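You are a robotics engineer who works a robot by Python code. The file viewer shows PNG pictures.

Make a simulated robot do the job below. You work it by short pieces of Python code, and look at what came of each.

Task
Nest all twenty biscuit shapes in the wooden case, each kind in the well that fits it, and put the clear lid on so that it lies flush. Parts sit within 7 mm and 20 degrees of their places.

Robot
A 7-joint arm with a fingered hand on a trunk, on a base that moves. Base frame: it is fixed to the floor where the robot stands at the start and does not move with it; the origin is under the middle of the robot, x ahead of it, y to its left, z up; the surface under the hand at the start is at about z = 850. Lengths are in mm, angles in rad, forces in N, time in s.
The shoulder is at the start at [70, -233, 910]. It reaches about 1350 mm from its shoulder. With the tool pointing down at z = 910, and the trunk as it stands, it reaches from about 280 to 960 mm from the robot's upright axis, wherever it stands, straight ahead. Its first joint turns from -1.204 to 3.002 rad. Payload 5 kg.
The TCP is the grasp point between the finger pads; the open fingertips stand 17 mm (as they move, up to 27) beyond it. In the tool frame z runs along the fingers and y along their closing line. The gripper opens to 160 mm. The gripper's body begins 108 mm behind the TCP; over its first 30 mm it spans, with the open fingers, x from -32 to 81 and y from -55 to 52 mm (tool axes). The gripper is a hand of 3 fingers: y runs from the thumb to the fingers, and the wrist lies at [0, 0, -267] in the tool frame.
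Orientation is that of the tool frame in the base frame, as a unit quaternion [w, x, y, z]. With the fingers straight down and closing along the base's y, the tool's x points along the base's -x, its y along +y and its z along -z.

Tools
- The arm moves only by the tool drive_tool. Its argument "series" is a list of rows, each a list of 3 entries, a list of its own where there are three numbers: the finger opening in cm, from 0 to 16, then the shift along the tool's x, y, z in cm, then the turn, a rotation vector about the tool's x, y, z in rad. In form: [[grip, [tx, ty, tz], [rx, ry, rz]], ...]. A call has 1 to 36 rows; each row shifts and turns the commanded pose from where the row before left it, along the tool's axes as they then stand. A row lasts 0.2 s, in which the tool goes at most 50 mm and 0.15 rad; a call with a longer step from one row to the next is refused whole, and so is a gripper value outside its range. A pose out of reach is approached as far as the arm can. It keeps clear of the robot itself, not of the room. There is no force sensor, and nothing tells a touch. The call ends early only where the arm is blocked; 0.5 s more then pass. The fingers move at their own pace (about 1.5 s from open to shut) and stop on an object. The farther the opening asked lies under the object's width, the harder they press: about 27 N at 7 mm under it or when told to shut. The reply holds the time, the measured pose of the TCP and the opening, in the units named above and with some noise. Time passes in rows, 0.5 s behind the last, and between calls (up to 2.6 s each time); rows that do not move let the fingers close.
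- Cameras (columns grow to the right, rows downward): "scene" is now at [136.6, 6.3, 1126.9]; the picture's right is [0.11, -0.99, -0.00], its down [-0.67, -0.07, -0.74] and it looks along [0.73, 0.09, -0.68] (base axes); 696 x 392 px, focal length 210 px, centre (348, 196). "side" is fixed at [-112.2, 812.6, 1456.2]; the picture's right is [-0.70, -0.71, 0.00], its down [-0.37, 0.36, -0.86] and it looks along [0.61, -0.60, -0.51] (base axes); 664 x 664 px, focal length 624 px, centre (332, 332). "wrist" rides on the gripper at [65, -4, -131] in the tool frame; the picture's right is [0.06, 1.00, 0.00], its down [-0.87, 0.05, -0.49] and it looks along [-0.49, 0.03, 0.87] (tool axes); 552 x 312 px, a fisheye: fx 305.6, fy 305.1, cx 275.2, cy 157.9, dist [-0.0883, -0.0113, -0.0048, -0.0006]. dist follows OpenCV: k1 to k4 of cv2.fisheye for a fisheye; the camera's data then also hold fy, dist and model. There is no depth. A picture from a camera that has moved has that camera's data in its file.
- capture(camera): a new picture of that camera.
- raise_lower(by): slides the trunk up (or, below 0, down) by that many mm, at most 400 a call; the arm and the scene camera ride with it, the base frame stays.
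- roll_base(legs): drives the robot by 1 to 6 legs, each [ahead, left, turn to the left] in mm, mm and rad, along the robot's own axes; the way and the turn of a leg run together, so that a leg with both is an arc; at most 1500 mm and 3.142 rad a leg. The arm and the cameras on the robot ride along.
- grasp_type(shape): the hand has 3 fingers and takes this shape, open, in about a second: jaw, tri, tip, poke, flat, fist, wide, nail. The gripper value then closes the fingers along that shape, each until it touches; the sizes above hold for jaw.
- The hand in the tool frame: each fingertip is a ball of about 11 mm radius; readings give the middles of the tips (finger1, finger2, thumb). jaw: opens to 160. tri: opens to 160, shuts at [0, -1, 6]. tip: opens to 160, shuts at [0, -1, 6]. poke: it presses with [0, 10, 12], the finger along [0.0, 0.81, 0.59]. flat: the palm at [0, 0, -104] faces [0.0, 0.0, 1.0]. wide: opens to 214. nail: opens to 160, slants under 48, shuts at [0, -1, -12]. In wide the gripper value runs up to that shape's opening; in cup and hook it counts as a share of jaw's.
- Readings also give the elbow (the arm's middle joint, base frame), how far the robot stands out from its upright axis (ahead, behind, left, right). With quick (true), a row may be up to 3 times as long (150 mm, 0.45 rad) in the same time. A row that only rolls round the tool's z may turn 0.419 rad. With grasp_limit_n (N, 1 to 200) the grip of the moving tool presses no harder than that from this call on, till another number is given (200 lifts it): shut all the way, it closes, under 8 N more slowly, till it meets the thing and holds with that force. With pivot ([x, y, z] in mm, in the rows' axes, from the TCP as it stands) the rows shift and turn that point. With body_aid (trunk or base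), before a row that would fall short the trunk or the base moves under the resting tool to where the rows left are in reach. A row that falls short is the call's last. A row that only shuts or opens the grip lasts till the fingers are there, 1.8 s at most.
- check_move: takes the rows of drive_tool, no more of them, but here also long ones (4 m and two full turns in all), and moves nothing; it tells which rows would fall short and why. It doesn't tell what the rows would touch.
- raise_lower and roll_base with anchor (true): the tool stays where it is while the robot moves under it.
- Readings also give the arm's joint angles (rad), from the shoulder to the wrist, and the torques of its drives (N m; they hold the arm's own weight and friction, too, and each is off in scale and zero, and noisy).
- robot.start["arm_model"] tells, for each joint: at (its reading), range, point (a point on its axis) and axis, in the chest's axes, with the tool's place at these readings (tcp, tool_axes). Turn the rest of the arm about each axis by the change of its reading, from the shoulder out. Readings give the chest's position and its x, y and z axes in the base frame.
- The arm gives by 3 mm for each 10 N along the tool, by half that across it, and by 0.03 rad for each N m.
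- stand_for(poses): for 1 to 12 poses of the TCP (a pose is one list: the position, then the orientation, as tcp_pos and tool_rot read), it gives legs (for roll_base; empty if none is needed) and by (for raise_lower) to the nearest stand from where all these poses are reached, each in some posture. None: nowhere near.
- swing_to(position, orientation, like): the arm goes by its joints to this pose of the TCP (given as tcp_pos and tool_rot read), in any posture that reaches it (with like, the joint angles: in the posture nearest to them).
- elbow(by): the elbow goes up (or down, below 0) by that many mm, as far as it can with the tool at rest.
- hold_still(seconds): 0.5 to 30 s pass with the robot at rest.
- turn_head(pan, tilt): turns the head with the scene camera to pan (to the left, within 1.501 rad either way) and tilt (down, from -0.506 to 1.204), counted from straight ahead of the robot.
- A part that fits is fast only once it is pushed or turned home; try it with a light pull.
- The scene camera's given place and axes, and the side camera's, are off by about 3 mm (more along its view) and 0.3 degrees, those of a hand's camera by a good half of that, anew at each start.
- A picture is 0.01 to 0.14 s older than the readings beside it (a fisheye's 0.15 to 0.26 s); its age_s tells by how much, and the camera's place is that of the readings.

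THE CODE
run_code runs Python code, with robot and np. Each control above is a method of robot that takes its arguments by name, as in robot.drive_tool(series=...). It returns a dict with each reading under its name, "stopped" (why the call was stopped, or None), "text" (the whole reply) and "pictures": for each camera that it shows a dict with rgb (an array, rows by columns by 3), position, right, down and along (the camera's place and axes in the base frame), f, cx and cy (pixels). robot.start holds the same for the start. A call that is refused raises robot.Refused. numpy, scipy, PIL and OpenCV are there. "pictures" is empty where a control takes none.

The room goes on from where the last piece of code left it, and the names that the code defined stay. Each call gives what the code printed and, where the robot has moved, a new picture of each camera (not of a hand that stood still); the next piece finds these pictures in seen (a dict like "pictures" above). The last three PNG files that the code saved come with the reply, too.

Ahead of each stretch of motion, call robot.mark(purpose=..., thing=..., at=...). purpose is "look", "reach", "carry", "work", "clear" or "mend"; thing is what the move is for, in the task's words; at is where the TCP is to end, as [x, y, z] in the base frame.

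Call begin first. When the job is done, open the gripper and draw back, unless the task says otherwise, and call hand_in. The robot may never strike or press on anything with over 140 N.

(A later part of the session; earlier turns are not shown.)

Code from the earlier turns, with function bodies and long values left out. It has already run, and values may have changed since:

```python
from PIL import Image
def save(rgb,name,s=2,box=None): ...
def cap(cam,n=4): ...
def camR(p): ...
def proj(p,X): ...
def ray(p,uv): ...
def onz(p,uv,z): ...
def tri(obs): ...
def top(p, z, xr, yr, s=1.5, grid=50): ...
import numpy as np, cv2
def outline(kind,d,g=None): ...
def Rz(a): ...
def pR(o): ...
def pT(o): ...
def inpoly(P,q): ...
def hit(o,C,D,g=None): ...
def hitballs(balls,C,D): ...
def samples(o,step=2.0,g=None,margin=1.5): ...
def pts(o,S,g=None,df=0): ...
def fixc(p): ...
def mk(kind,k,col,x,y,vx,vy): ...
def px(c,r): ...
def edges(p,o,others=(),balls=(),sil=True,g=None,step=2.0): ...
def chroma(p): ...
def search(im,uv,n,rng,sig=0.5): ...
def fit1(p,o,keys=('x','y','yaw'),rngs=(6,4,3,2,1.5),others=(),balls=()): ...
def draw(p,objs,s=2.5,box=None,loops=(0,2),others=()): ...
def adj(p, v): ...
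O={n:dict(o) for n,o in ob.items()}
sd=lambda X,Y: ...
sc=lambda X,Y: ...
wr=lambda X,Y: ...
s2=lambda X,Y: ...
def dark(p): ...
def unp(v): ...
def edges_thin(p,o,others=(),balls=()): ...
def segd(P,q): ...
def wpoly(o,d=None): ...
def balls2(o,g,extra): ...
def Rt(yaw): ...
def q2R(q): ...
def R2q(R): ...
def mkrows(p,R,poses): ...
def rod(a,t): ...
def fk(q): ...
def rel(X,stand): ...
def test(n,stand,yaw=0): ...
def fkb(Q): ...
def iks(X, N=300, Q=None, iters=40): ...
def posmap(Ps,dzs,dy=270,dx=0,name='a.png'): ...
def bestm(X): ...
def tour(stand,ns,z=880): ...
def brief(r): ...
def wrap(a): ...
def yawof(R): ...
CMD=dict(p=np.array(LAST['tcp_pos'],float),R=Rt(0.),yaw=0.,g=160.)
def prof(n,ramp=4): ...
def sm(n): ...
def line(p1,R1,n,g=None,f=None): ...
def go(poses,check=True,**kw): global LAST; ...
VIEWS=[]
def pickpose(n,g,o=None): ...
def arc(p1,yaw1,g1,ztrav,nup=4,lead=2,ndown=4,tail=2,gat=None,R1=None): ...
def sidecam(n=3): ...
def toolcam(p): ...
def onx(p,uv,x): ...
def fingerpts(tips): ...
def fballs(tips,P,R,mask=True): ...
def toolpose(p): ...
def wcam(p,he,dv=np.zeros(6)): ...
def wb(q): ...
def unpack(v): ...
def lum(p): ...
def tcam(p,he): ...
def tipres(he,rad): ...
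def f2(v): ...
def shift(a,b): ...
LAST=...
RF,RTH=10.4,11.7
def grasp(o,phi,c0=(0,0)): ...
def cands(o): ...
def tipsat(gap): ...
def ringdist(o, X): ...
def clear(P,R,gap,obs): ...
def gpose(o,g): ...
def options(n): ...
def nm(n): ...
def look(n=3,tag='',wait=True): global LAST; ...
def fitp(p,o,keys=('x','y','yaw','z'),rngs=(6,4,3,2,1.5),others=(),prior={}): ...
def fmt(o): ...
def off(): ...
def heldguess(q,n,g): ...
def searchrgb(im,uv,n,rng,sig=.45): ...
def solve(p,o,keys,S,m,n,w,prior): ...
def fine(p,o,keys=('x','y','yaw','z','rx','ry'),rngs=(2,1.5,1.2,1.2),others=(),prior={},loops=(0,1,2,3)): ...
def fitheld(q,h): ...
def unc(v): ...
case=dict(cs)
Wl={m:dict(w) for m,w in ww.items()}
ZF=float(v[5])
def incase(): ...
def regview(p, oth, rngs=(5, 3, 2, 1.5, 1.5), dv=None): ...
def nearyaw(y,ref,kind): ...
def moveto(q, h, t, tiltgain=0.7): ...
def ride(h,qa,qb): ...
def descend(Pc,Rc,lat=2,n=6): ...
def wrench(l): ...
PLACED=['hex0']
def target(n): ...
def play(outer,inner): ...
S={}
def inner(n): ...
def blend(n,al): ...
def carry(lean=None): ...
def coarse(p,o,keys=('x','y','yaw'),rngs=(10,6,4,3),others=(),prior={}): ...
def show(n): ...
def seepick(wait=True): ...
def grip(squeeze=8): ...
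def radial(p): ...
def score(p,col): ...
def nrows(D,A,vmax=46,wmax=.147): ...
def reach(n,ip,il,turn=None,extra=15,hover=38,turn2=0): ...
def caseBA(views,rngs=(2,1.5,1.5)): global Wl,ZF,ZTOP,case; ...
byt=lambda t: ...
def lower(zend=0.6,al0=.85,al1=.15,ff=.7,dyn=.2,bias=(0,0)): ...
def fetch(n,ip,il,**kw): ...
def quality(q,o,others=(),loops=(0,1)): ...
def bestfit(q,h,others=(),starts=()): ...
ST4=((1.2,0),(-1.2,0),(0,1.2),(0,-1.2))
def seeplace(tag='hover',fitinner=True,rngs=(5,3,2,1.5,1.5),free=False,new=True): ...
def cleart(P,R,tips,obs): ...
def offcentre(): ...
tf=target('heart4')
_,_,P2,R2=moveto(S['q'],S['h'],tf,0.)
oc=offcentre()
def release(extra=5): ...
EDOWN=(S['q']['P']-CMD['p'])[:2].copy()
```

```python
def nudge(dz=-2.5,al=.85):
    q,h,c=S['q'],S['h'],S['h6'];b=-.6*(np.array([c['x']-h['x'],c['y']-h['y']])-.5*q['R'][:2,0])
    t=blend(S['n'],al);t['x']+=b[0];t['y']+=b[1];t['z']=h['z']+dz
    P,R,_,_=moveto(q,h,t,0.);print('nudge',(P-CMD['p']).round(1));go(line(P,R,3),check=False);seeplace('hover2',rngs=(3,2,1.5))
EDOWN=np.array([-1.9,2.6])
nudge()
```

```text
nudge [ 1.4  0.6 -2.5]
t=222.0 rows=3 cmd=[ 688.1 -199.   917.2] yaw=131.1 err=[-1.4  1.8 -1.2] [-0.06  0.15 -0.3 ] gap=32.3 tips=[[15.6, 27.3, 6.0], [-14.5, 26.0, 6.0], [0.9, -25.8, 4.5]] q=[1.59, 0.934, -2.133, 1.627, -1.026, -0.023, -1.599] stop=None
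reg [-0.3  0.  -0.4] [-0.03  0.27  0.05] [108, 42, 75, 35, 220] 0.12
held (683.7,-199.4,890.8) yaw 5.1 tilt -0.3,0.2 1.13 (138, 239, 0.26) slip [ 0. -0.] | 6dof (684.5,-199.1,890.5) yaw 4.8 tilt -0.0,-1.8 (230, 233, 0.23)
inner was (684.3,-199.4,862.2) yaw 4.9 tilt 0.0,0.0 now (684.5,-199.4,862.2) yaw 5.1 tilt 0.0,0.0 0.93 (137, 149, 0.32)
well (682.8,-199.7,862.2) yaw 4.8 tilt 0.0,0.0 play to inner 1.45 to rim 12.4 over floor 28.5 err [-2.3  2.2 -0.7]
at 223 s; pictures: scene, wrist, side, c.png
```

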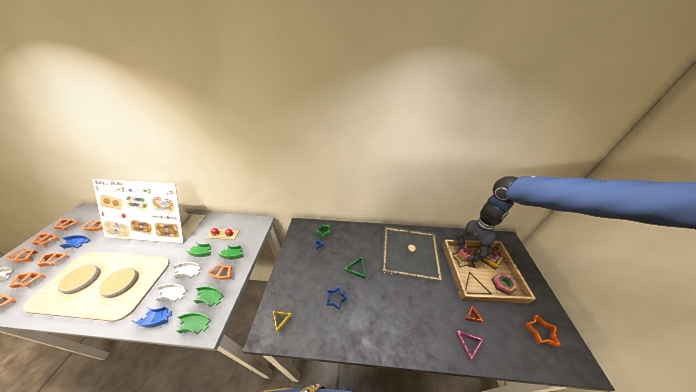

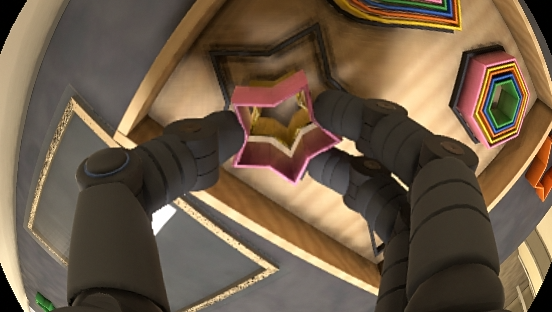

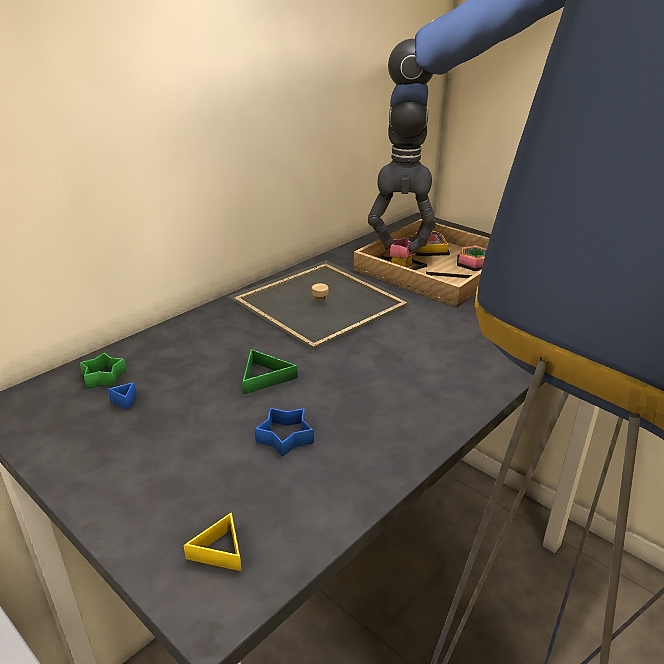

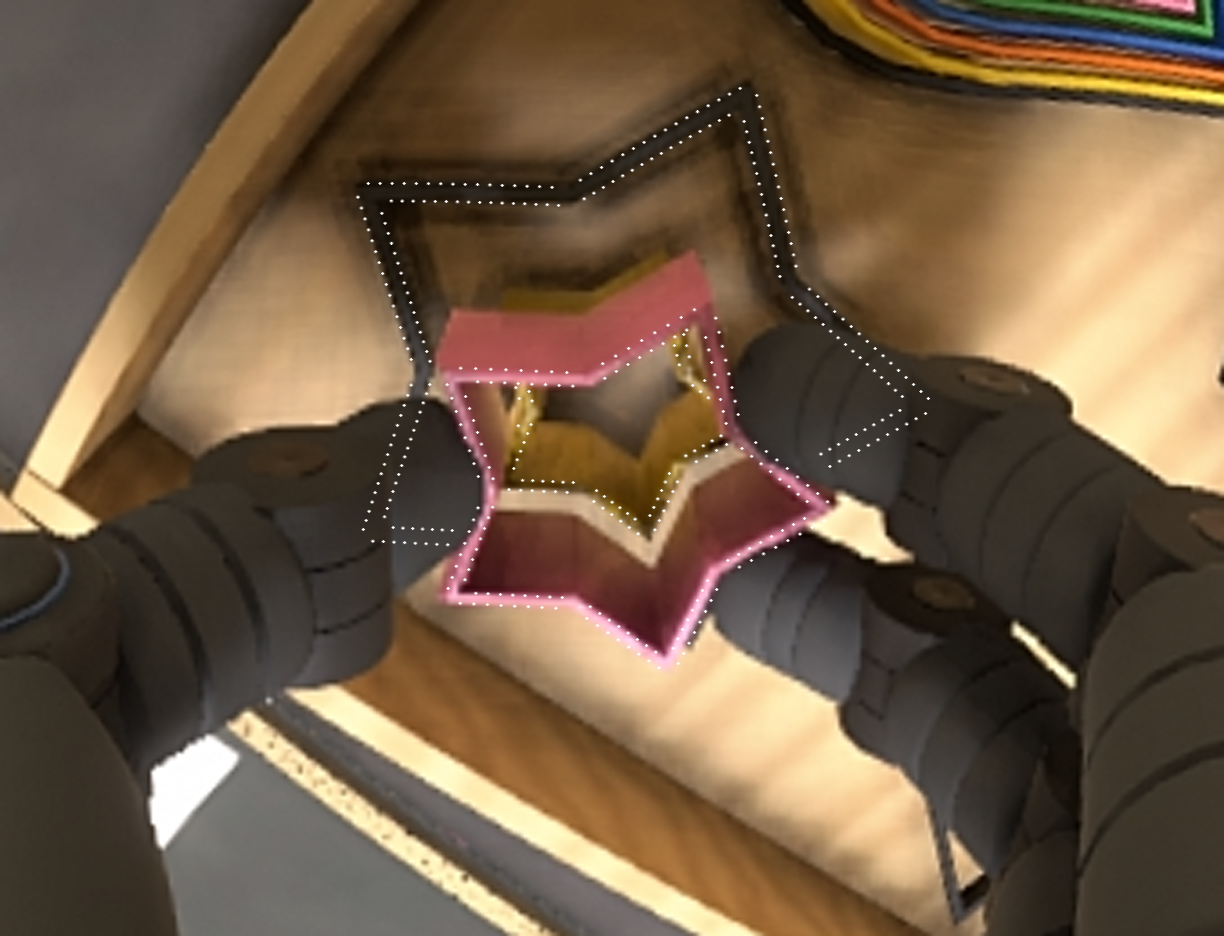

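```python
lower(ff=.4,zend=.6,al0=.95,al1=.1)
assert S['ok']
release(extra=11)
OFFC=np.array([-2.2,2.3,.3])
fetch('star2',4,3)
```

```text
entry corr [ 0.3 -0.4] final [ -1.1  -0.6 -27.9] [-0.  -0.  -0.2] finger room 17.3
t=225.1 rows=11 cmd=[ 687.  -199.6  889.2] yaw=130.9 err=[-1.5  1.8 -0.8] [-0.21  0.09  0.1 ] gap=32.2 tips=[[15.6, 27.3, 6.0], [-14.5, 26.0, 6.0], [0.5, -27.1, 4.6]] q=[1.548, 0.92, -2.133, 1.599, -0.995, -0.035, -1.611] stop=None
reg [-1.1  0.2 -0. ] [0.05 0.26 0.02] [94, 44, 82, 48, 158] 0.16
held (682.7,-199.9,863.5) yaw 5.0 tilt -0.3,0.2 1.27 (159, 246, 0.31) slip [0.2 0.2] | 6dof (683.4,-199.5,863.5) yaw 4.7 tilt 0.8,-1.2 (201, 244, 0.22)
inner was (684.5,-199.4,862.2) yaw 5.1 tilt 0.0,0.0 now (683.9,-199.7,862.2) yaw 4.7 tilt 0.0,0.0 1.19 (170, 178, 0.3)
well (682.8,-199.7,862.2) yaw 4.8 tilt 0.0,0.0 play to inner 0.84 to rim 13.0 over floor 1.2 err [-2.5  2.2 -0.1]
down ok True lag [-0.  0.  0.]
t=226.8 rows=1 cmd=[ 687.  -199.6  889.2] yaw=130.9 err=[-1.6  1.8 -0.8] [-0.21  0.09  0.1 ] gap=46.6 tips=[[14.9, 34.5, 5.6], [-15.0, 34.1, 6.6], [-0.4, -36.2, 4.7]] q=[1.548, 0.92, -2.133, 1.599, -0.995, -0.035, -1.611] stop=None
reg [-1.2  0.2 -0. ] [ 0.11  0.3  -0.  ] [121, 43, 83, 63, 160] 0.15
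released (683.5,-199.5,862.2) yaw 4.4 tilt 0.0,0.0 1.19 (234, 290, 0.36) | 6dof (683.2,-199.6,861.2) yaw 4.9 tilt -1.1,-0.2 (280, 289, 0.23)
star2 v yaw 162 -> 131 gap 46.5 room 48.6 17.5 20.3
t=232.4 rows=23 cmd=[760.7 473.1 915.5] yaw=161.9 err=[2.2 1.7 0.6] [ 0.1  -0.13 -0.34] gap=60.8 tips=[[14.9, 41.2, 5.9], [-14.8, 41.0, 5.4], [0.2, -42.1, 5.2]] q=[1.496, -0.105, -2.03, 1.121, -1.127, 0.115, -1.548] stop=None
was (759.5,474.5,852.6) yaw -36.1 tilt 0.0,0.0 now (762.3,477.0,851.4) yaw -35.6 tilt 0.0,0.0 0.79 (424, 440, 0.27)  free z 850.9 (425, 440, 0.25)
t=235.7 rows=7 cmd=[761.3 475.2 877.8] yaw=162.4 err=[0.2 1.7 1.1] [ 0.    0.   -0.46] gap=43.8 tips=[[15.3, 32.0, 5.9], [-15.3, 32.9, 5.6], [-0.4, -32.6, 4.5]] q=[1.45, -0.127, -2.058, 1.059, -1.096, 0.112, -1.583] stop=None
gripped (760.9,474.7,851.3) yaw -36.1 tilt 0.0,0.0 0.7 (222, 346, 0.3) free z 851.3 gh 26.9
t=241.3 rows=23 cmd=[ 687.3 -200.5  921.1] yaw=131.1 err=[-2.1  0.8  0.7] [-0.36  0.04 -0.09] gap=43.4 tips=[[15.2, 31.0, 6.4], [-15.3, 32.9, 5.6], [0.8, -31.6, 4.8]] q=[1.609, 0.937, -2.143, 1.641, -1.033, -0.023, -1.595] stop=None
reg [-0.6  0.7 -0.2] [-0.09  0.16  0.07] [99, 45, 71, 53, 234] 0.1
held (683.0,-200.2,894.0) yaw -66.8 tilt -0.4,0.3 1.21 (196, 329, 0.28) slip [0.3 0.1] | 6dof (683.7,-200.6,894.9) yaw -67.1 tilt -0.4,-0.6 (301, 327, 0.28)
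inner was (683.5,-199.5,862.2) yaw 4.4 tilt 0.0,0.0 now (683.9,-199.6,862.2) yaw 4.8 tilt 0.0,0.0 1.05 (159, 187, 0.32)
well (682.8,-199.7,862.2) yaw 4.8 tilt 0.0,0.0 play to inner 0.96 to rim 8.54 over floor 31.8 err [-2.6  1.8 -0.2]
at 242 s; pictures: scene, wrist, side, b.png, c.png
```

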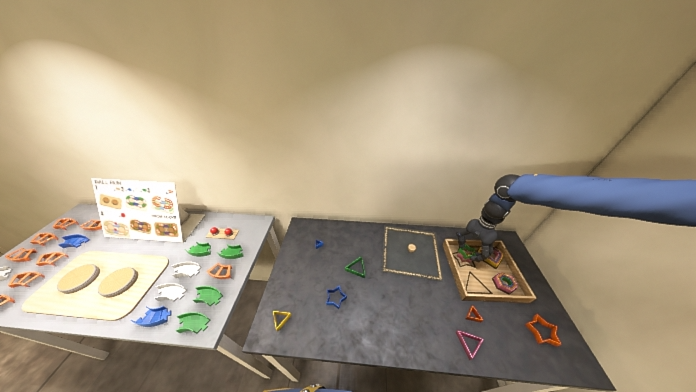

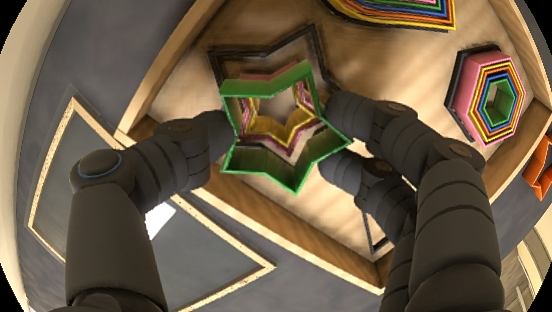

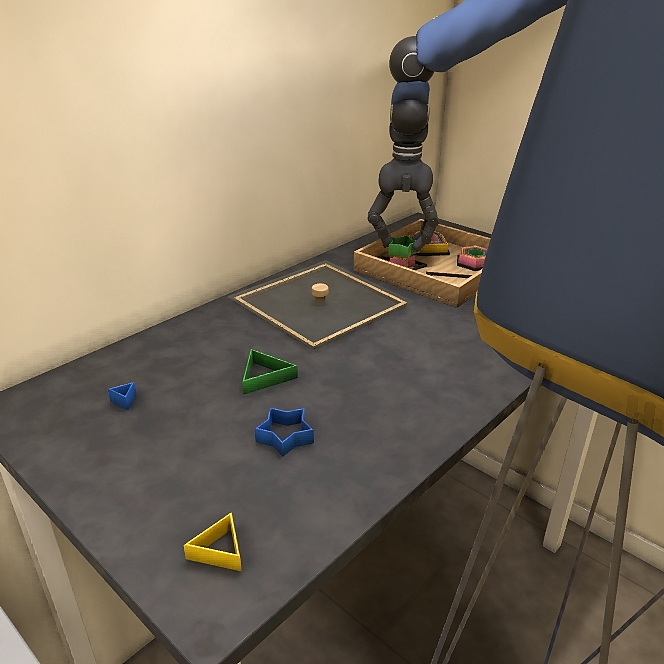

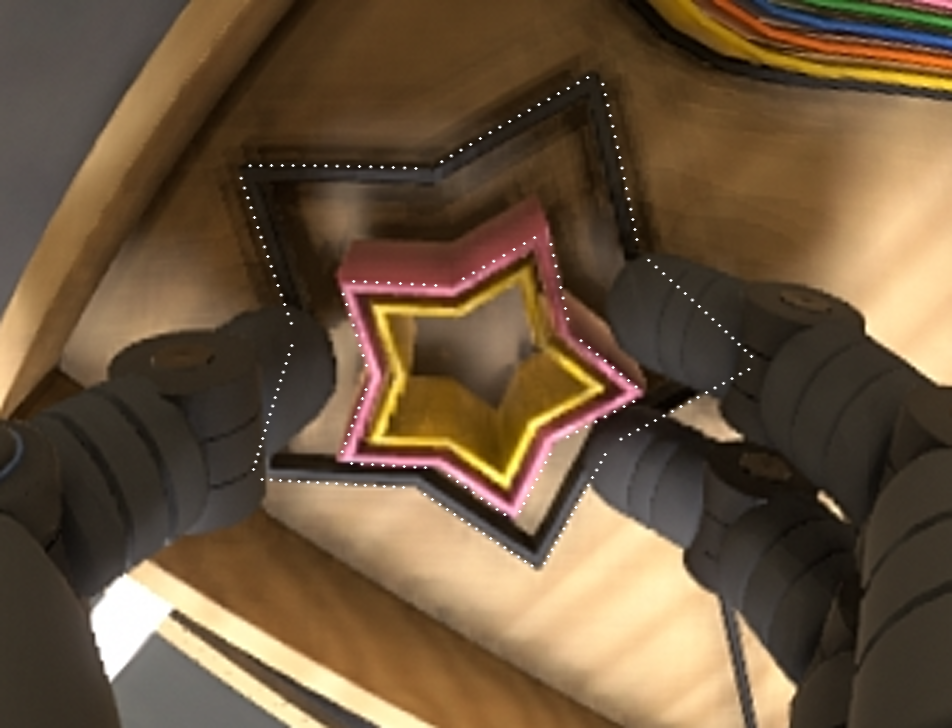

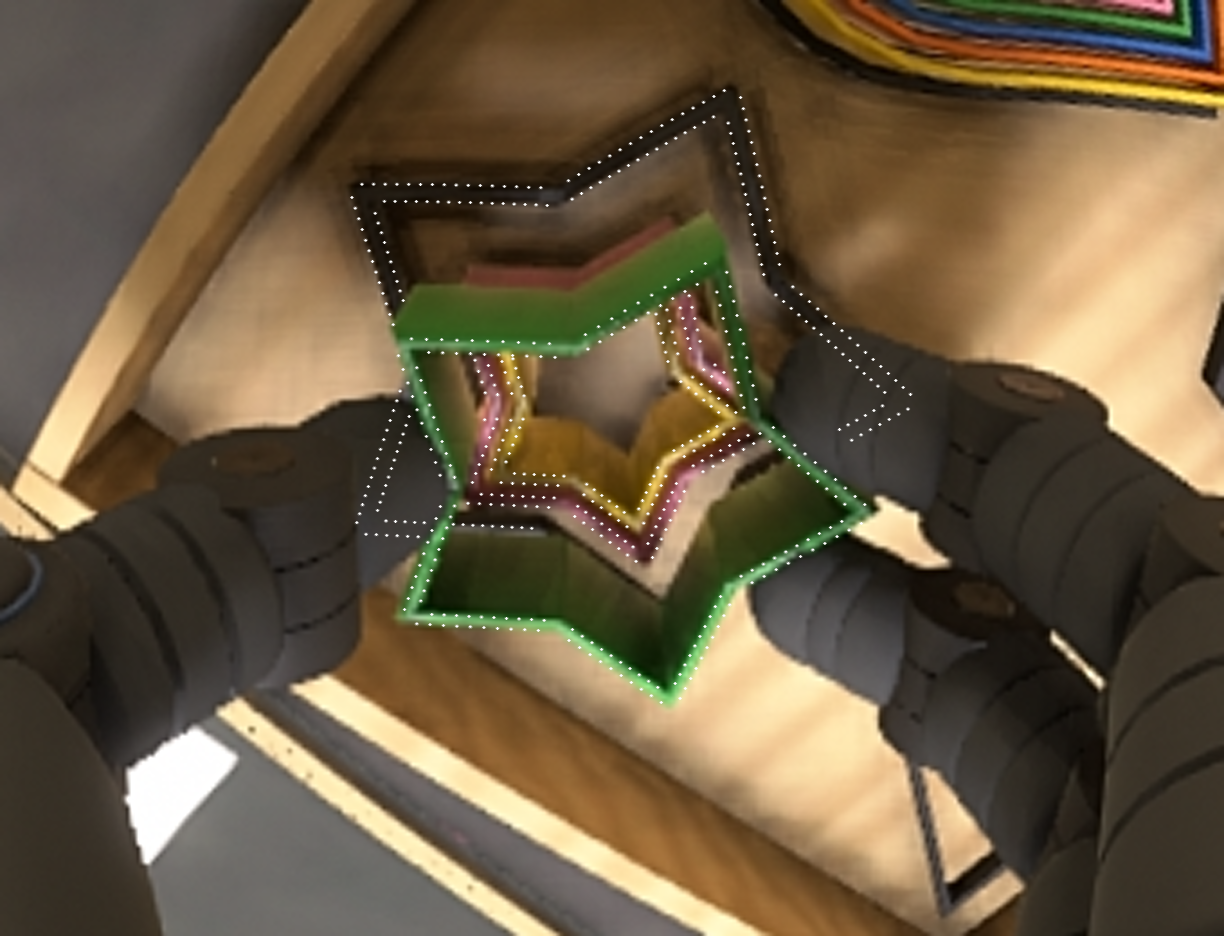

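```python
EDOWN=np.array([-2.2,2.3])
lower(ff=.5,zend=.3,al0=.9,al1=.0)
assert S['ok']
release(extra=11)
fetch('star3',3,3)
```

```text
entry corr [0.4 0.4] final [ -0.6   0.3 -31.5] [-0.  -0.  -0.4] finger room 16.0
t=244.2 rows=11 cmd=[ 686.8 -200.1  889.6] yaw=130.7 err=[-1.6  2.3  1.2] [ 0.31  0.12 -0.21] gap=43.4 tips=[[15.2, 31.0, 6.4], [-15.3, 32.9, 5.6], [0.8, -31.6, 4.8]] q=[1.573, 0.92, -2.159, 1.606, -0.983, -0.019, -1.599] stop=None
reg [-0.7  0.2 -0.6] [-0.05  0.26  0.06] [67, 43, 84, 57, 162] 0.16
held (682.6,-199.4,863.1) yaw -67.3 tilt 0.3,0.5 1.2 (198, 328, 0.32) slip [-0. -0.] | 6dof (683.4,-200.1,864.2) yaw -67.6 tilt -0.3,-0.7 (273, 325, 0.3)
inner was (683.9,-199.6,862.2) yaw 4.8 tilt 0.0,0.0 now (683.5,-199.5,862.2) yaw 4.6 tilt 0.0,0.0 1.23 (236, 246, 0.34)
well (682.8,-199.7,862.2) yaw 4.8 tilt 0.0,0.0 play to inner 1.32 to rim 8.93 over floor 0.8 err [-2.4  2.   0.3]
down ok True lag [0.6 1.7 0.4]
t=245.9 rows=1 cmd=[ 686.8 -200.1  889.6] yaw=130.7 err=[-1.6  2.4  1.5] [ 0.41  0.07 -0.21] gap=57.4 tips=[[14.4, 39.4, 6.3], [-15.1, 40.3, 6.1], [-0.1, -40.5, 5.0]] q=[1.573, 0.92, -2.159, 1.606, -0.983, -0.019, -1.599] stop=None
reg [-0.7  0.1 -0.5] [-0.03  0.27  0.04] [109, 43, 86, 72, 163] 0.16
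released (684.1,-199.5,862.2) yaw -68.1 tilt 0.0,0.0 1.2 (276, 365, 0.32) | 6dof (684.1,-199.5,861.7) yaw -68.0 tilt -0.4,-0.8 (346, 366, 0.29)
star3 v yaw 115 -> 131 gap 57.5 room 75.9 16.0 19.2
t=251.1 rows=22 cmd=[434.1 357.8 915.5] yaw=115.4 err=[-0.9  4.2  1. ] [-0.01  0.41 -0.06] gap=71.7 tips=[[15.7, 46.2, 6.2], [-14.8, 46.5, 6.1], [0.0, -47.8, 5.1]] q=[1.433, 0.148, -1.983, 2.021, -1.237, -0.307, -0.162] stop=None
was (434.1,359.8,852.6) yaw -10.6 tilt 0.0,0.0 now (435.6,358.9,850.9) yaw -10.4 tilt 0.0,0.0 0.94 (573, 590, 0.28)  free z 850.1 (574, 590, 0.27)
t=254.4 rows=7 cmd=[433.6 355.6 877.8] yaw=115.6 err=[0.3 3.7 0. ] [-0.01  0.41 -0.3 ] gap=54.4 tips=[[15.1, 37.2, 6.0], [-14.9, 36.5, 6.1], [-0.3, -38.4, 3.9]] q=[1.382, 0.15, -2.014, 1.974, -1.204, -0.351, -0.213] stop=None
gripped (433.6,359.1,851.2) yaw -10.3 tilt 0.0,0.0 0.91 (296, 454, 0.36) free z 851.5 gh 26.5
t=260.0 rows=22 cmd=[ 686.2 -202.   920.8] yaw=130.1 err=[-2.2  3.8  1.3] [-0.1  -0.21 -0.37] gap=53.7 tips=[[15.1, 37.2, 6.0], [-14.9, 36.5, 6.1], [-0.3, -38.4, 3.9]] q=[1.62, 0.937, -2.162, 1.644, -1.016, -0.021, -1.569] stop=None
reg [-0.5 -0.7 -1.1] [-0.09  0.26  0.04] [98, 44, 72, 55, 231] 0.1
held (684.0,-198.9,894.7) yaw 4.3 tilt -0.1,-0.2 1.24 (285, 464, 0.27) slip [0.6 0.4] | 6dof (684.7,-199.2,895.5) yaw 3.9 tilt -0.0,-1.4 (406, 448, 0.3)
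inner was (684.1,-199.5,862.2) yaw -68.1 tilt 0.0,0.0 now (684.1,-199.4,862.2) yaw -67.6 tilt 0.0,0.0 1.15 (242, 264, 0.38)
well (682.8,-199.7,862.2) yaw 4.8 tilt 0.0,0.0 play to inner 1.58 to rim 3.59 over floor 32.5 err [-2.6  2.6  0.5]
at 261 s; pictures: scene, wrist, side, b.png, c.png
```

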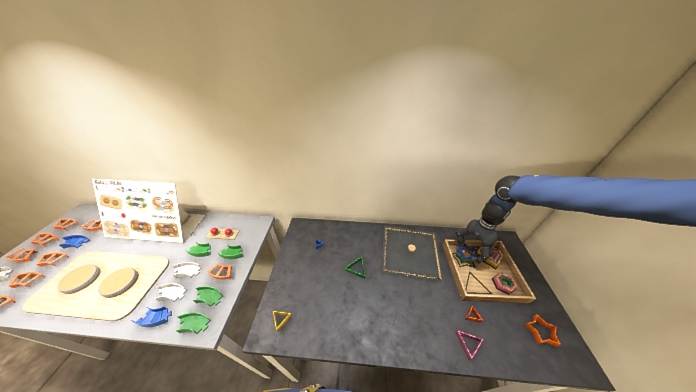

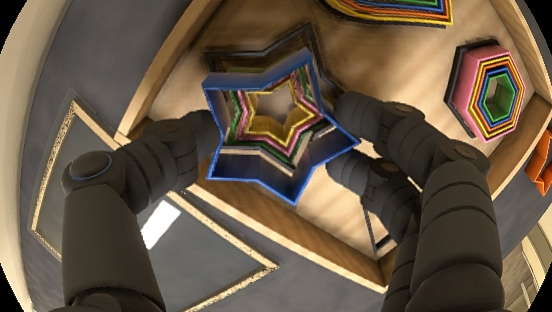

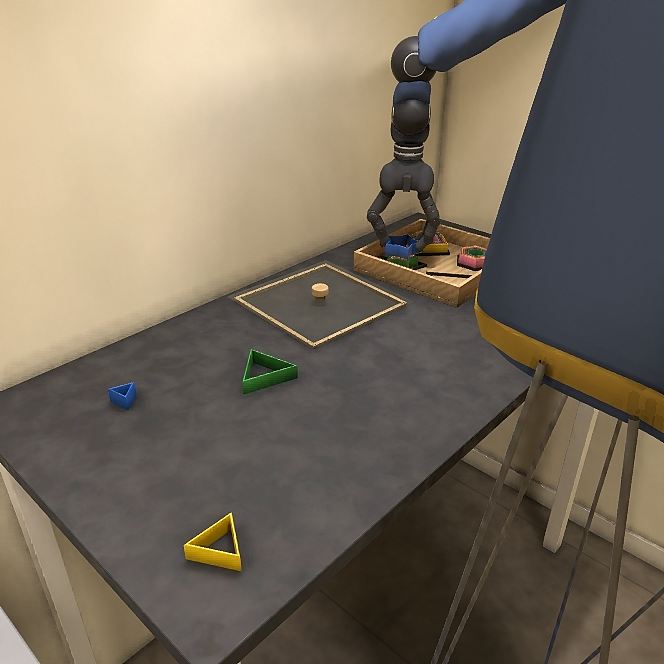

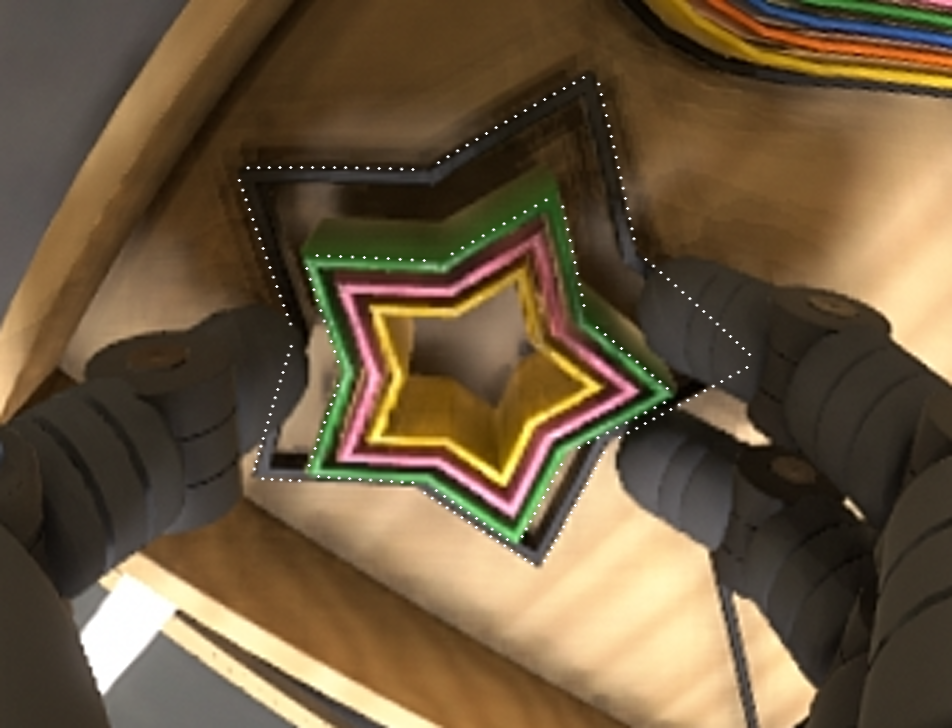

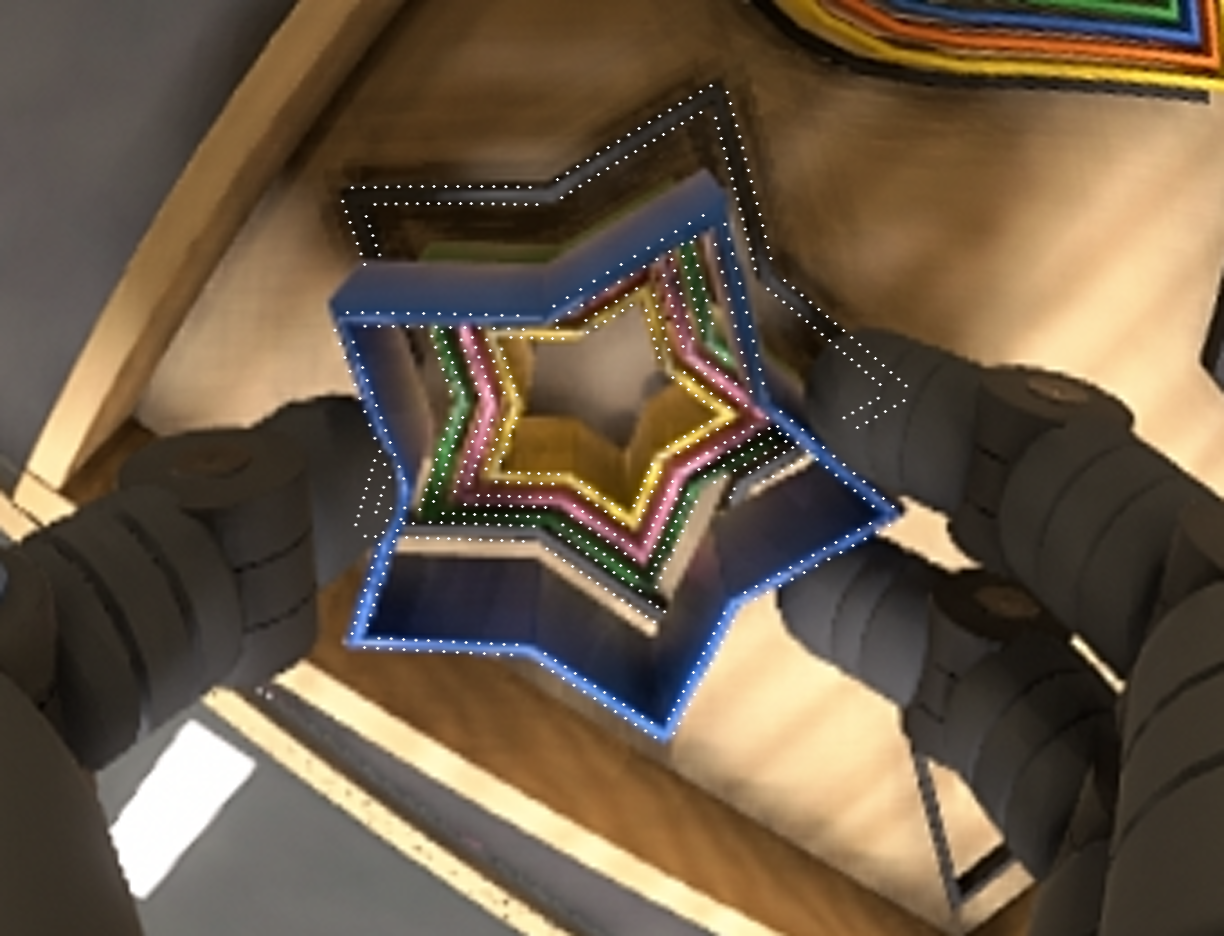

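```python
lower(ff=.5,zend=-.2,al0=.9,al1=-.4)
assert S['ok']
release(extra=11)
fetch('star4',4,3)
```

```text
entry corr [-0.4 -0.4] final [ -2.   -0.8 -32.7] [-0.   0.   0.7] finger room 15.8
t=263.2 rows=11 cmd=[ 684.1 -202.7  888.1] yaw=130.7 err=[-2.3  1.8  1.1] [ 0.05  0.1  -0.18] gap=53.7 tips=[[15.1, 37.2, 6.0], [-14.9, 36.5, 6.1], [-0.3, -38.4, 3.9]] q=[1.539, 0.935, -2.108, 1.606, -1.009, -0.044, -1.614] stop=None
reg [-0.3  0.9 -0.7] [-0.05  0.2   0.01] [70, 42, 84, 79, 156] 0.19
held (682.6,-199.6,861.7) yaw 4.7 tilt 0.1,0.0 1.22 (287, 480, 0.34) slip [ 0.2 -0. ] | 6dof (683.0,-200.2,862.7) yaw 4.7 tilt -0.5,-0.4 (421, 478, 0.39)
inner was (684.1,-199.4,862.2) yaw -67.6 tilt 0.0,0.0 now (683.0,-200.2,862.2) yaw -67.7 tilt 0.0,0.0 1.19 (292, 316, 0.42)
well (682.8,-199.7,862.2) yaw 4.8 tilt 0.0,0.0 play to inner 1.2 to rim 5.0 over floor -0.6 err [-2.   2.6  0.1]
down ok True lag [-0.2 -1.7 -0.1]
t=264.8 rows=1 cmd=[ 684.1 -202.7  888.1] yaw=130.7 err=[-1.5  2.2  1.2] [ 0.05  0.1  -0.18] gap=67.9 tips=[[14.7, 44.8, 5.9], [-15.6, 44.8, 5.3], [-0.2, -45.7, 4.9]] q=[1.538, 0.935, -2.108, 1.606, -1.007, -0.044, -1.614] stop=None
reg [-0.5  0.4 -0.9] [-0.    0.14  0.01] [89, 44, 86, 95, 158] 0.17
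released (683.5,-200.4,862.2) yaw 4.0 tilt 0.0,0.0 1.15 (329, 468, 0.34) | 6dof (683.7,-200.5,862.0) yaw 4.1 tilt -0.6,-1.1 (424, 455, 0.33)
star4 v yaw 126 -> 131 gap 68.5 room 35.6 14.5 18.2
t=268.3 rows=16 cmd=[ 411.4 -399.1  915.5] yaw=125.6 err=[-3.1  3.  -0.4] [-0.15 -0.05 -0.17] gap=82.9 tips=[[15.0, 51.4, 5.8], [-14.3, 52.5, 6.1], [0.1, -53.9, 5.2]] q=[1.562, 1.553, -2.112, 1.929, -1.051, -0.192, -1.862] stop=None
was (412.3,-396.2,852.6) yaw -72.4 tilt 0.0,0.0 now (412.9,-398.1,851.3) yaw -72.6 tilt 0.0,0.0 0.88 (661, 682, 0.3)  free z 850.7 (667, 682, 0.26)
t=271.7 rows=7 cmd=[ 413.7 -402.5  877.9] yaw=125.4 err=[-1.9  2.8  1. ] [-0.15 -0.05 -0.03] gap=64.2 tips=[[14.9, 42.1, 5.4], [-15.0, 43.3, 5.9], [0.0, -44.0, 4.1]] q=[1.499, 1.51, -2.135, 1.876, -0.958, -0.192, -1.88] stop=None
gripped (412.0,-399.3,851.7) yaw -72.1 tilt 0.0,0.0 0.78 (345, 566, 0.25) free z 852.0 gh 26.5
t=275.4 rows=16 cmd=[ 685.2 -203.7  920.8] yaw=129.7 err=[-2.1  1.9  0.4] [-0.21  0.1  -0.27] gap=63.8 tips=[[14.9, 42.1, 5.4], [-15.0, 43.3, 5.9], [-0.2, -44.1, 5.6]] q=[1.545, 0.969, -2.028, 1.639, -1.096, -0.054, -1.597] stop=None
reg [-0.5  0.3 -0.2] [-0.02  0.22  0.02] [52, 45, 73, 78, 236] 0.1
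held (683.0,-200.2,894.5) yaw -68.1 tilt -0.1,0.3 0.98 (317, 565, 0.27) slip [ 0.4 -0. ] | 6dof (683.6,-200.8,895.5) yaw -68.2 tilt -0.6,-0.6 (512, 561, 0.29)
inner was (683.5,-200.4,862.2) yaw 4.0 tilt 0.0,0.0 now (683.9,-200.4,862.2) yaw 4.3 tilt 0.0,0.0 1.04 (248, 297, 0.36)
well (682.8,-199.7,862.2) yaw 4.8 tilt 0.0,0.0 play to inner 1.04 to rim 0.12 over floor 32.3 err [-2.7  2.4  0.3]
at 276 s; pictures: scene, wrist, side, b.png, c.png
```

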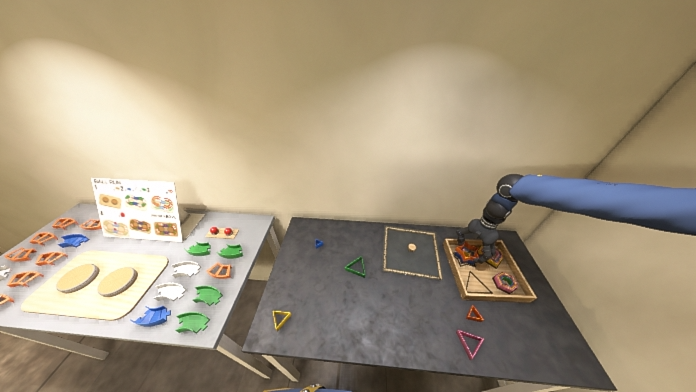

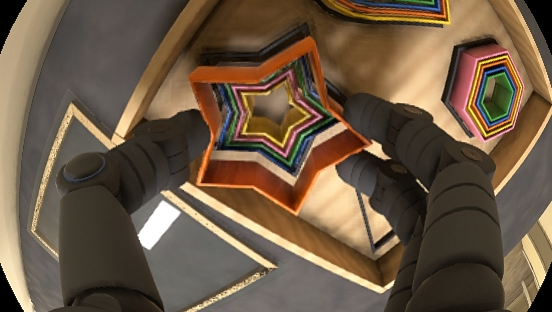

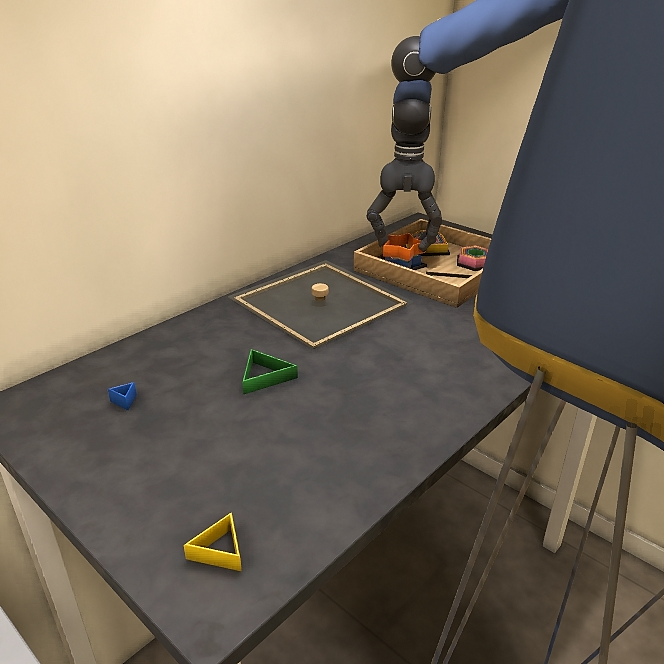

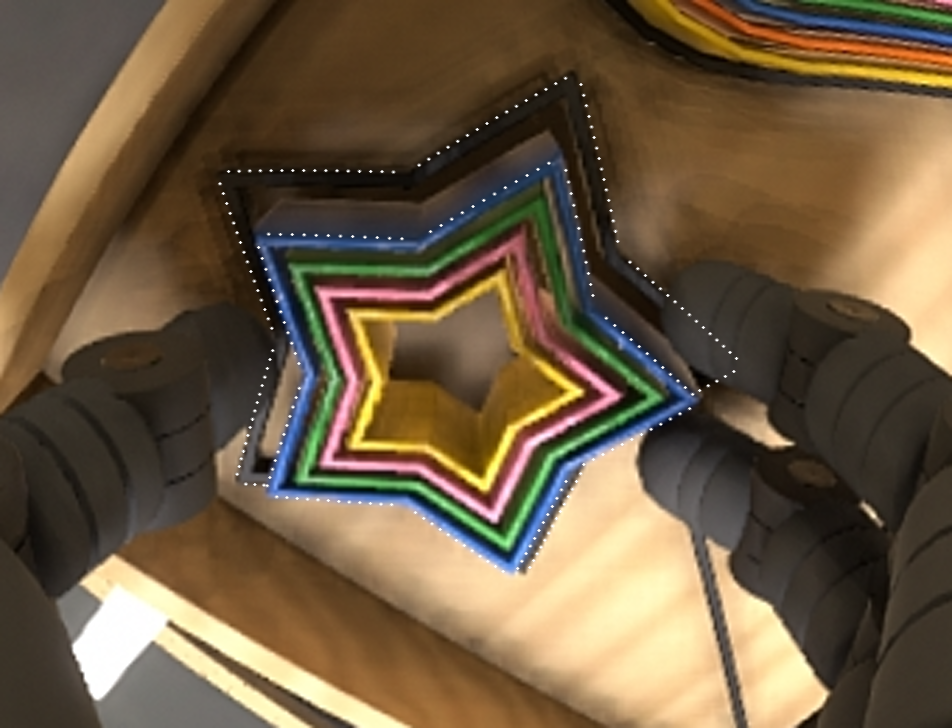

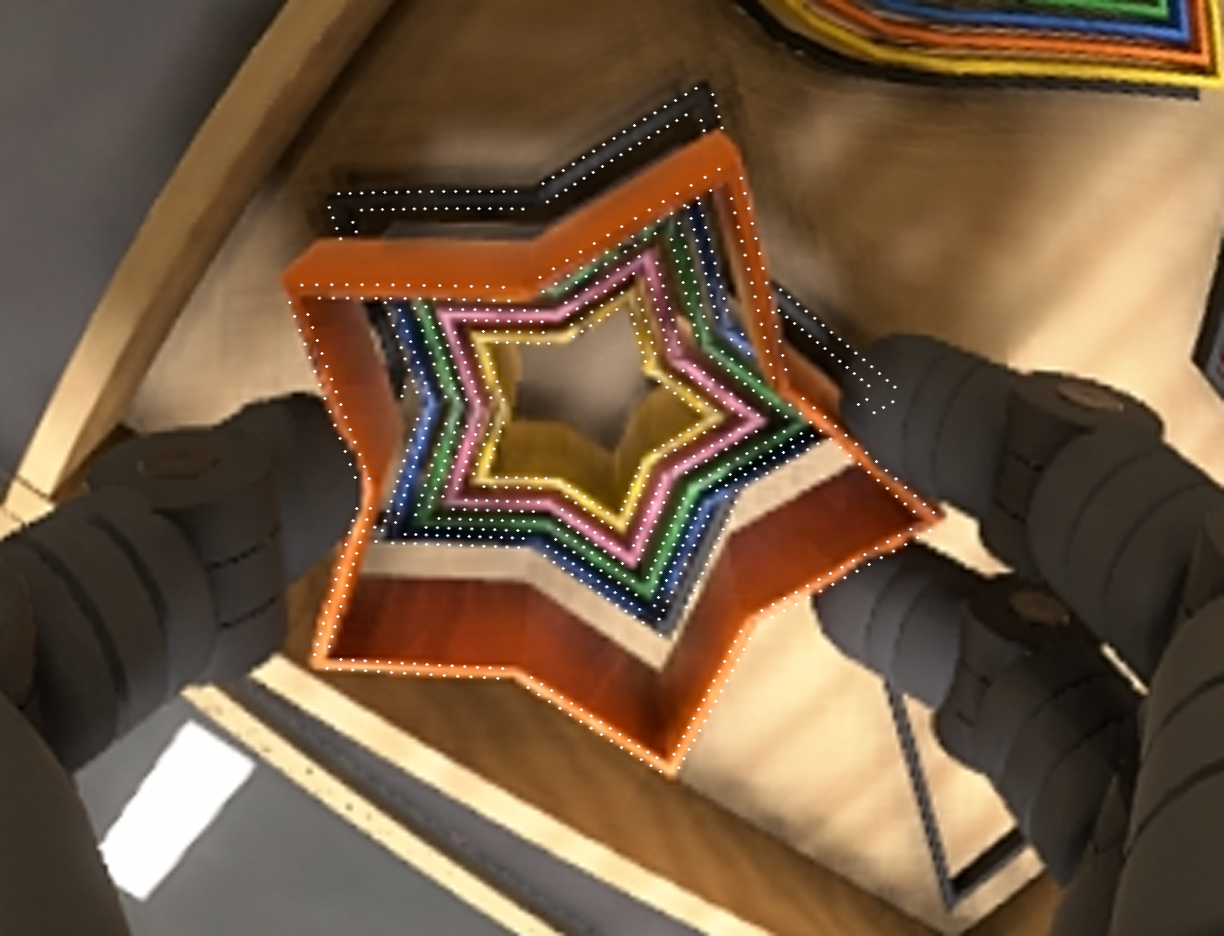

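```python
lower(ff=.5,zend=.4,al0=.7,al1=.05)
print(LAST['joint torques'])
```

```text
entry corr [0.2 0.1] final [ -0.5   0.6 -31.9] [0.  0.  0.9] finger room 12.9
t=278.3 rows=11 cmd=[ 684.7 -203.1  888.9] yaw=130.6 err=[-1.8  1.6  0.2] [-0.06  0.15 -0.18] gap=63.8 tips=[[14.9, 42.1, 5.4], [-15.0, 43.3, 5.9], [-0.2, -44.1, 5.6]] q=[1.499, 0.949, -2.032, 1.602, -1.056, -0.063, -1.632] stop=None
reg [-0.6  0.5 -0.7] [ 0.08  0.21 -0.02] [64, 46, 85, 96, 165] 0.17
held (682.6,-200.2,862.6) yaw -67.1 tilt 0.1,0.5 0.99 (330, 565, 0.24) slip [0. 0.] | 6dof (683.1,-200.2,863.0) yaw -67.2 tilt 0.7,-0.6 (483, 563, 0.29)
inner was (683.9,-200.4,862.2) yaw 4.3 tilt 0.0,0.0 now (683.5,-200.6,862.2) yaw 4.1 tilt 0.0,0.0 1.21 (379, 404, 0.36)
well (682.8,-199.7,862.2) yaw 4.8 tilt 0.0,0.0 play to inner 0.81 to rim 0.76 over floor 0.4 err [-2.6  1.7  0.2]
down ok True lag [ 0.3  0.1 -0.3]
[42.48, 2.93, 18.35, -2.65, -0.35, -0.07, 0.15]
at 279 s; pictures: scene, wrist, side, c.png
```

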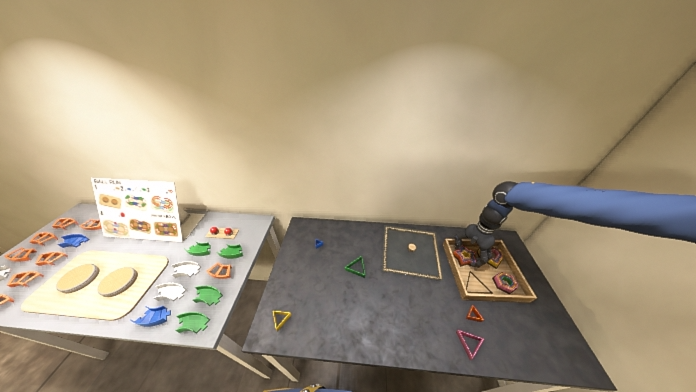

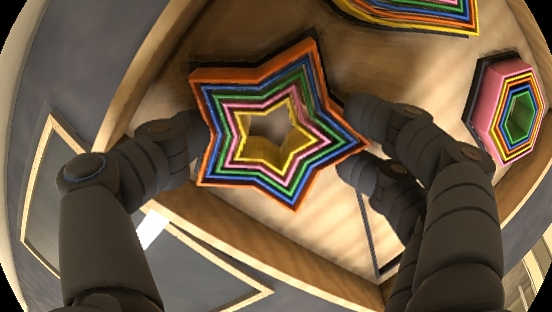

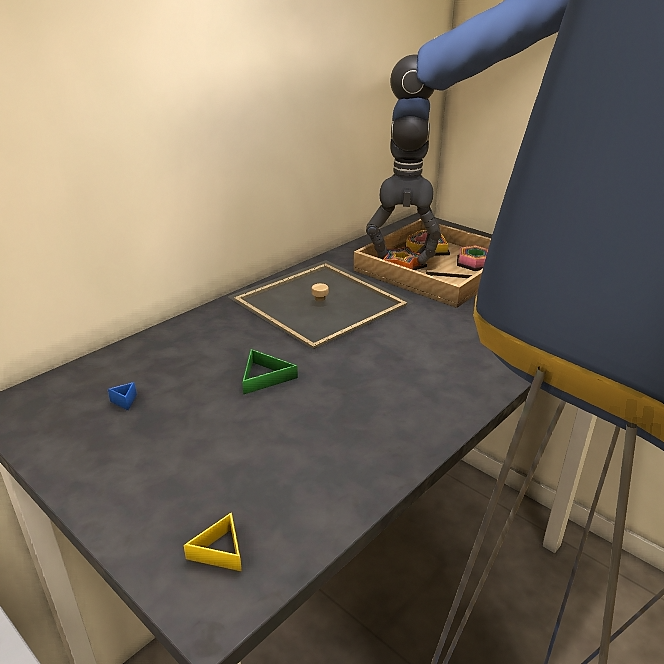

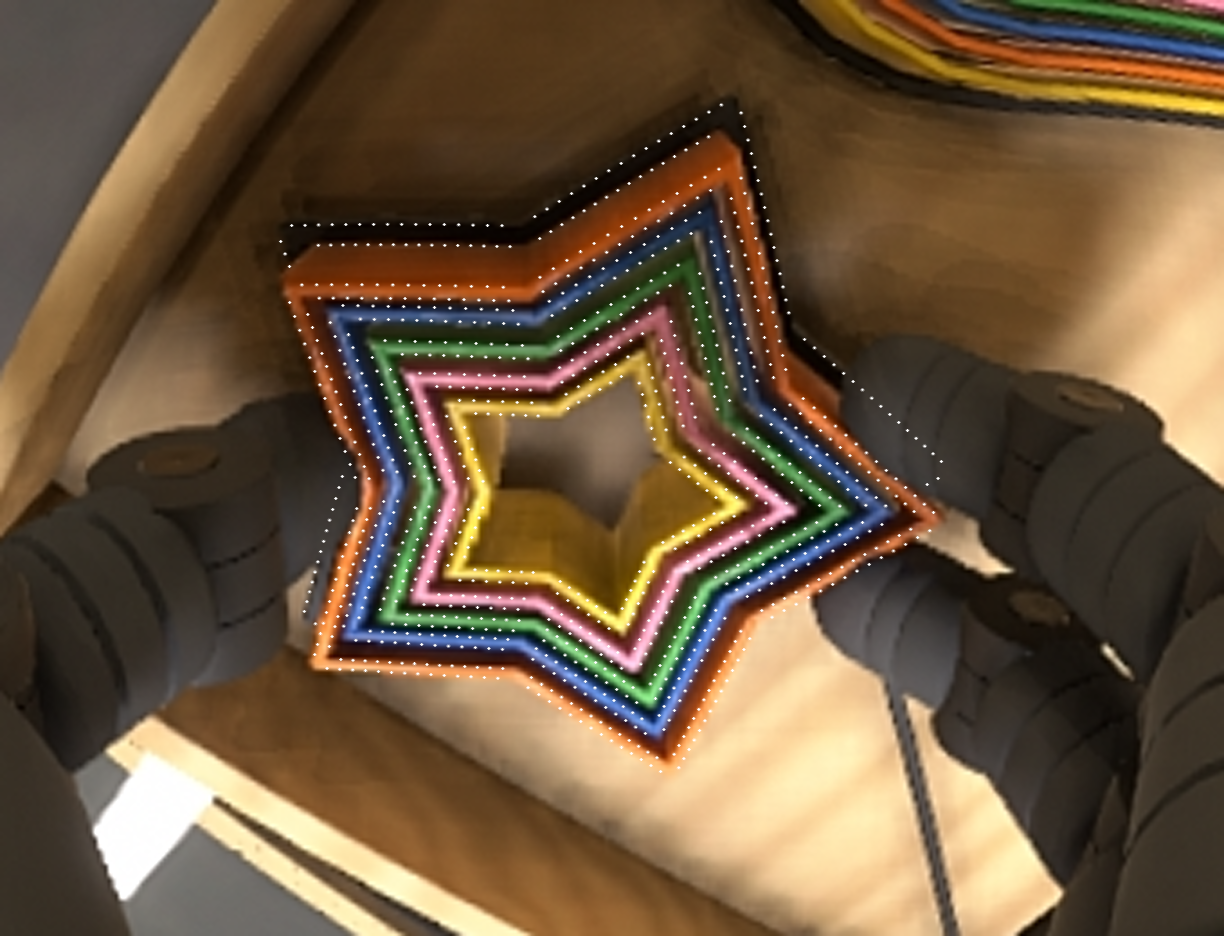

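```python
release(extra=10)
GH=27.2
O['tri1'].update(x=O['tri1']['x']+2,y=O['tri1']['y']-1.2);O['tri3'].update(x=O['tri3']['x']+2,y=O['tri3']['y']-1.2)
for m in range(5): show('tri%d'%m)
```

```text
t=280.0 rows=1 cmd=[ 684.7 -203.1  888.9] yaw=130.6 err=[-1.6  1.5  0.6] [-0.06  0.15 -0.18] gap=78.6 tips=[[15.8, 50.2, 6.1], [-15.4, 50.5, 6.2], [0.3, -50.9, 4.9]] q=[1.499, 0.951, -2.032, 1.602, -1.056, -0.063, -1.632] stop=None
reg [-0.6  0.4 -0.6] [ 0.1   0.17 -0.03] [78, 43, 82, 114, 159] 0.18
released (683.6,-200.4,862.2) yaw -67.4 tilt 0.0,0.0 0.98 (412, 520, 0.42) | 6dof (683.2,-200.0,861.2) yaw -67.3 tilt -0.0,0.2 (462, 513, 0.29)
tri0 pick [(0, 'v', 72, 99), (1, 'v', -168, 99), (2, 'v', -48, 99), (3, 'tv', -108, 99), (4, 'tv', 12, 99), (5, 'tv', 132, 99)] 
   place [(0, 'v', -85, -2.1, 36), (1, 'v', 35, 2.7, 40), (2, 'v', 155, 2.7, 31), (3, 'tv', 95, -6.4, 35), (4, 'tv', -145, 8.7, 31), (5, 'tv', -25, 6.0, 38)]
tri1 pick [(0, 'v', -95, -10), (1, 'v', 25, 23), (2, 'v', 145, 23), (3, 'tv', 85, -12), (4, 'tv', -155, 14), (5, 'tv', -35, 8)] 
   place [(0, 'v', -85, -3.6, 32), (1, 'v', 35, 0.5, 39), (2, 'v', 155, 0.5, 27), (3, 'tv', 95, -8.0, 31), (4, 'tv', -145, 4.7, 30), (5, 'tv', -25, 4.9, 35)]
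tri2 pick [(0, 'v', 91, 99), (1, 'v', -149, 99), (2, 'v', -29, 99), (3, 'tv', -89, 99), (4, 'tv', 31, 99), (5, 'tv', 151, 99)] 
   place [(0, 'v', -85, -5.3, 27), (1, 'v', 35, -2.5, 38), (2, 'v', 155, -2.5, 23), (3, 'tv', 95, -7.9, 26), (4, 'tv', -145, -0.1, 28), (5, 'tv', -25, 3.5, 32)]
tri3 pick [(0, 'v', -162, 33), (1, 'v', -42, 43), (2, 'v', 78, 23), (3, 'tv', 18, 44), (4, 'tv', 138, 61), (5, 'tv', -102, 23)] 
   place [(0, 'v', -85, -7.3, 22), (1, 'v', 35, -6.5, 37), (2, 'v', 155, -4.8, 20), (3, 'tv', 95, -9.2, 20), (4, 'tv', -145, -5.2, 27), (5, 'tv', -25, 2.4, 29)]
tri4 pick [(0, 'v', -106, 99), (1, 'v', 14, 99), (2, 'v', 134, 99), (3, 'tv', 74, 99), (4, 'tv', -166, 99), (5, 'tv', -46, 99)] 
   place [(0, 'v', -85, -9.0, 18), (1, 'v', 35, -9.7, 35), (2, 'v', 155, -7.0, 18), (3, 'tv', 95, -10.4, 14), (4, 'tv', -145, -10.5, 27), (5, 'tv', -25, 1.2, 27)]
at 280 s; pictures: scene, wrist, side, b.png
```

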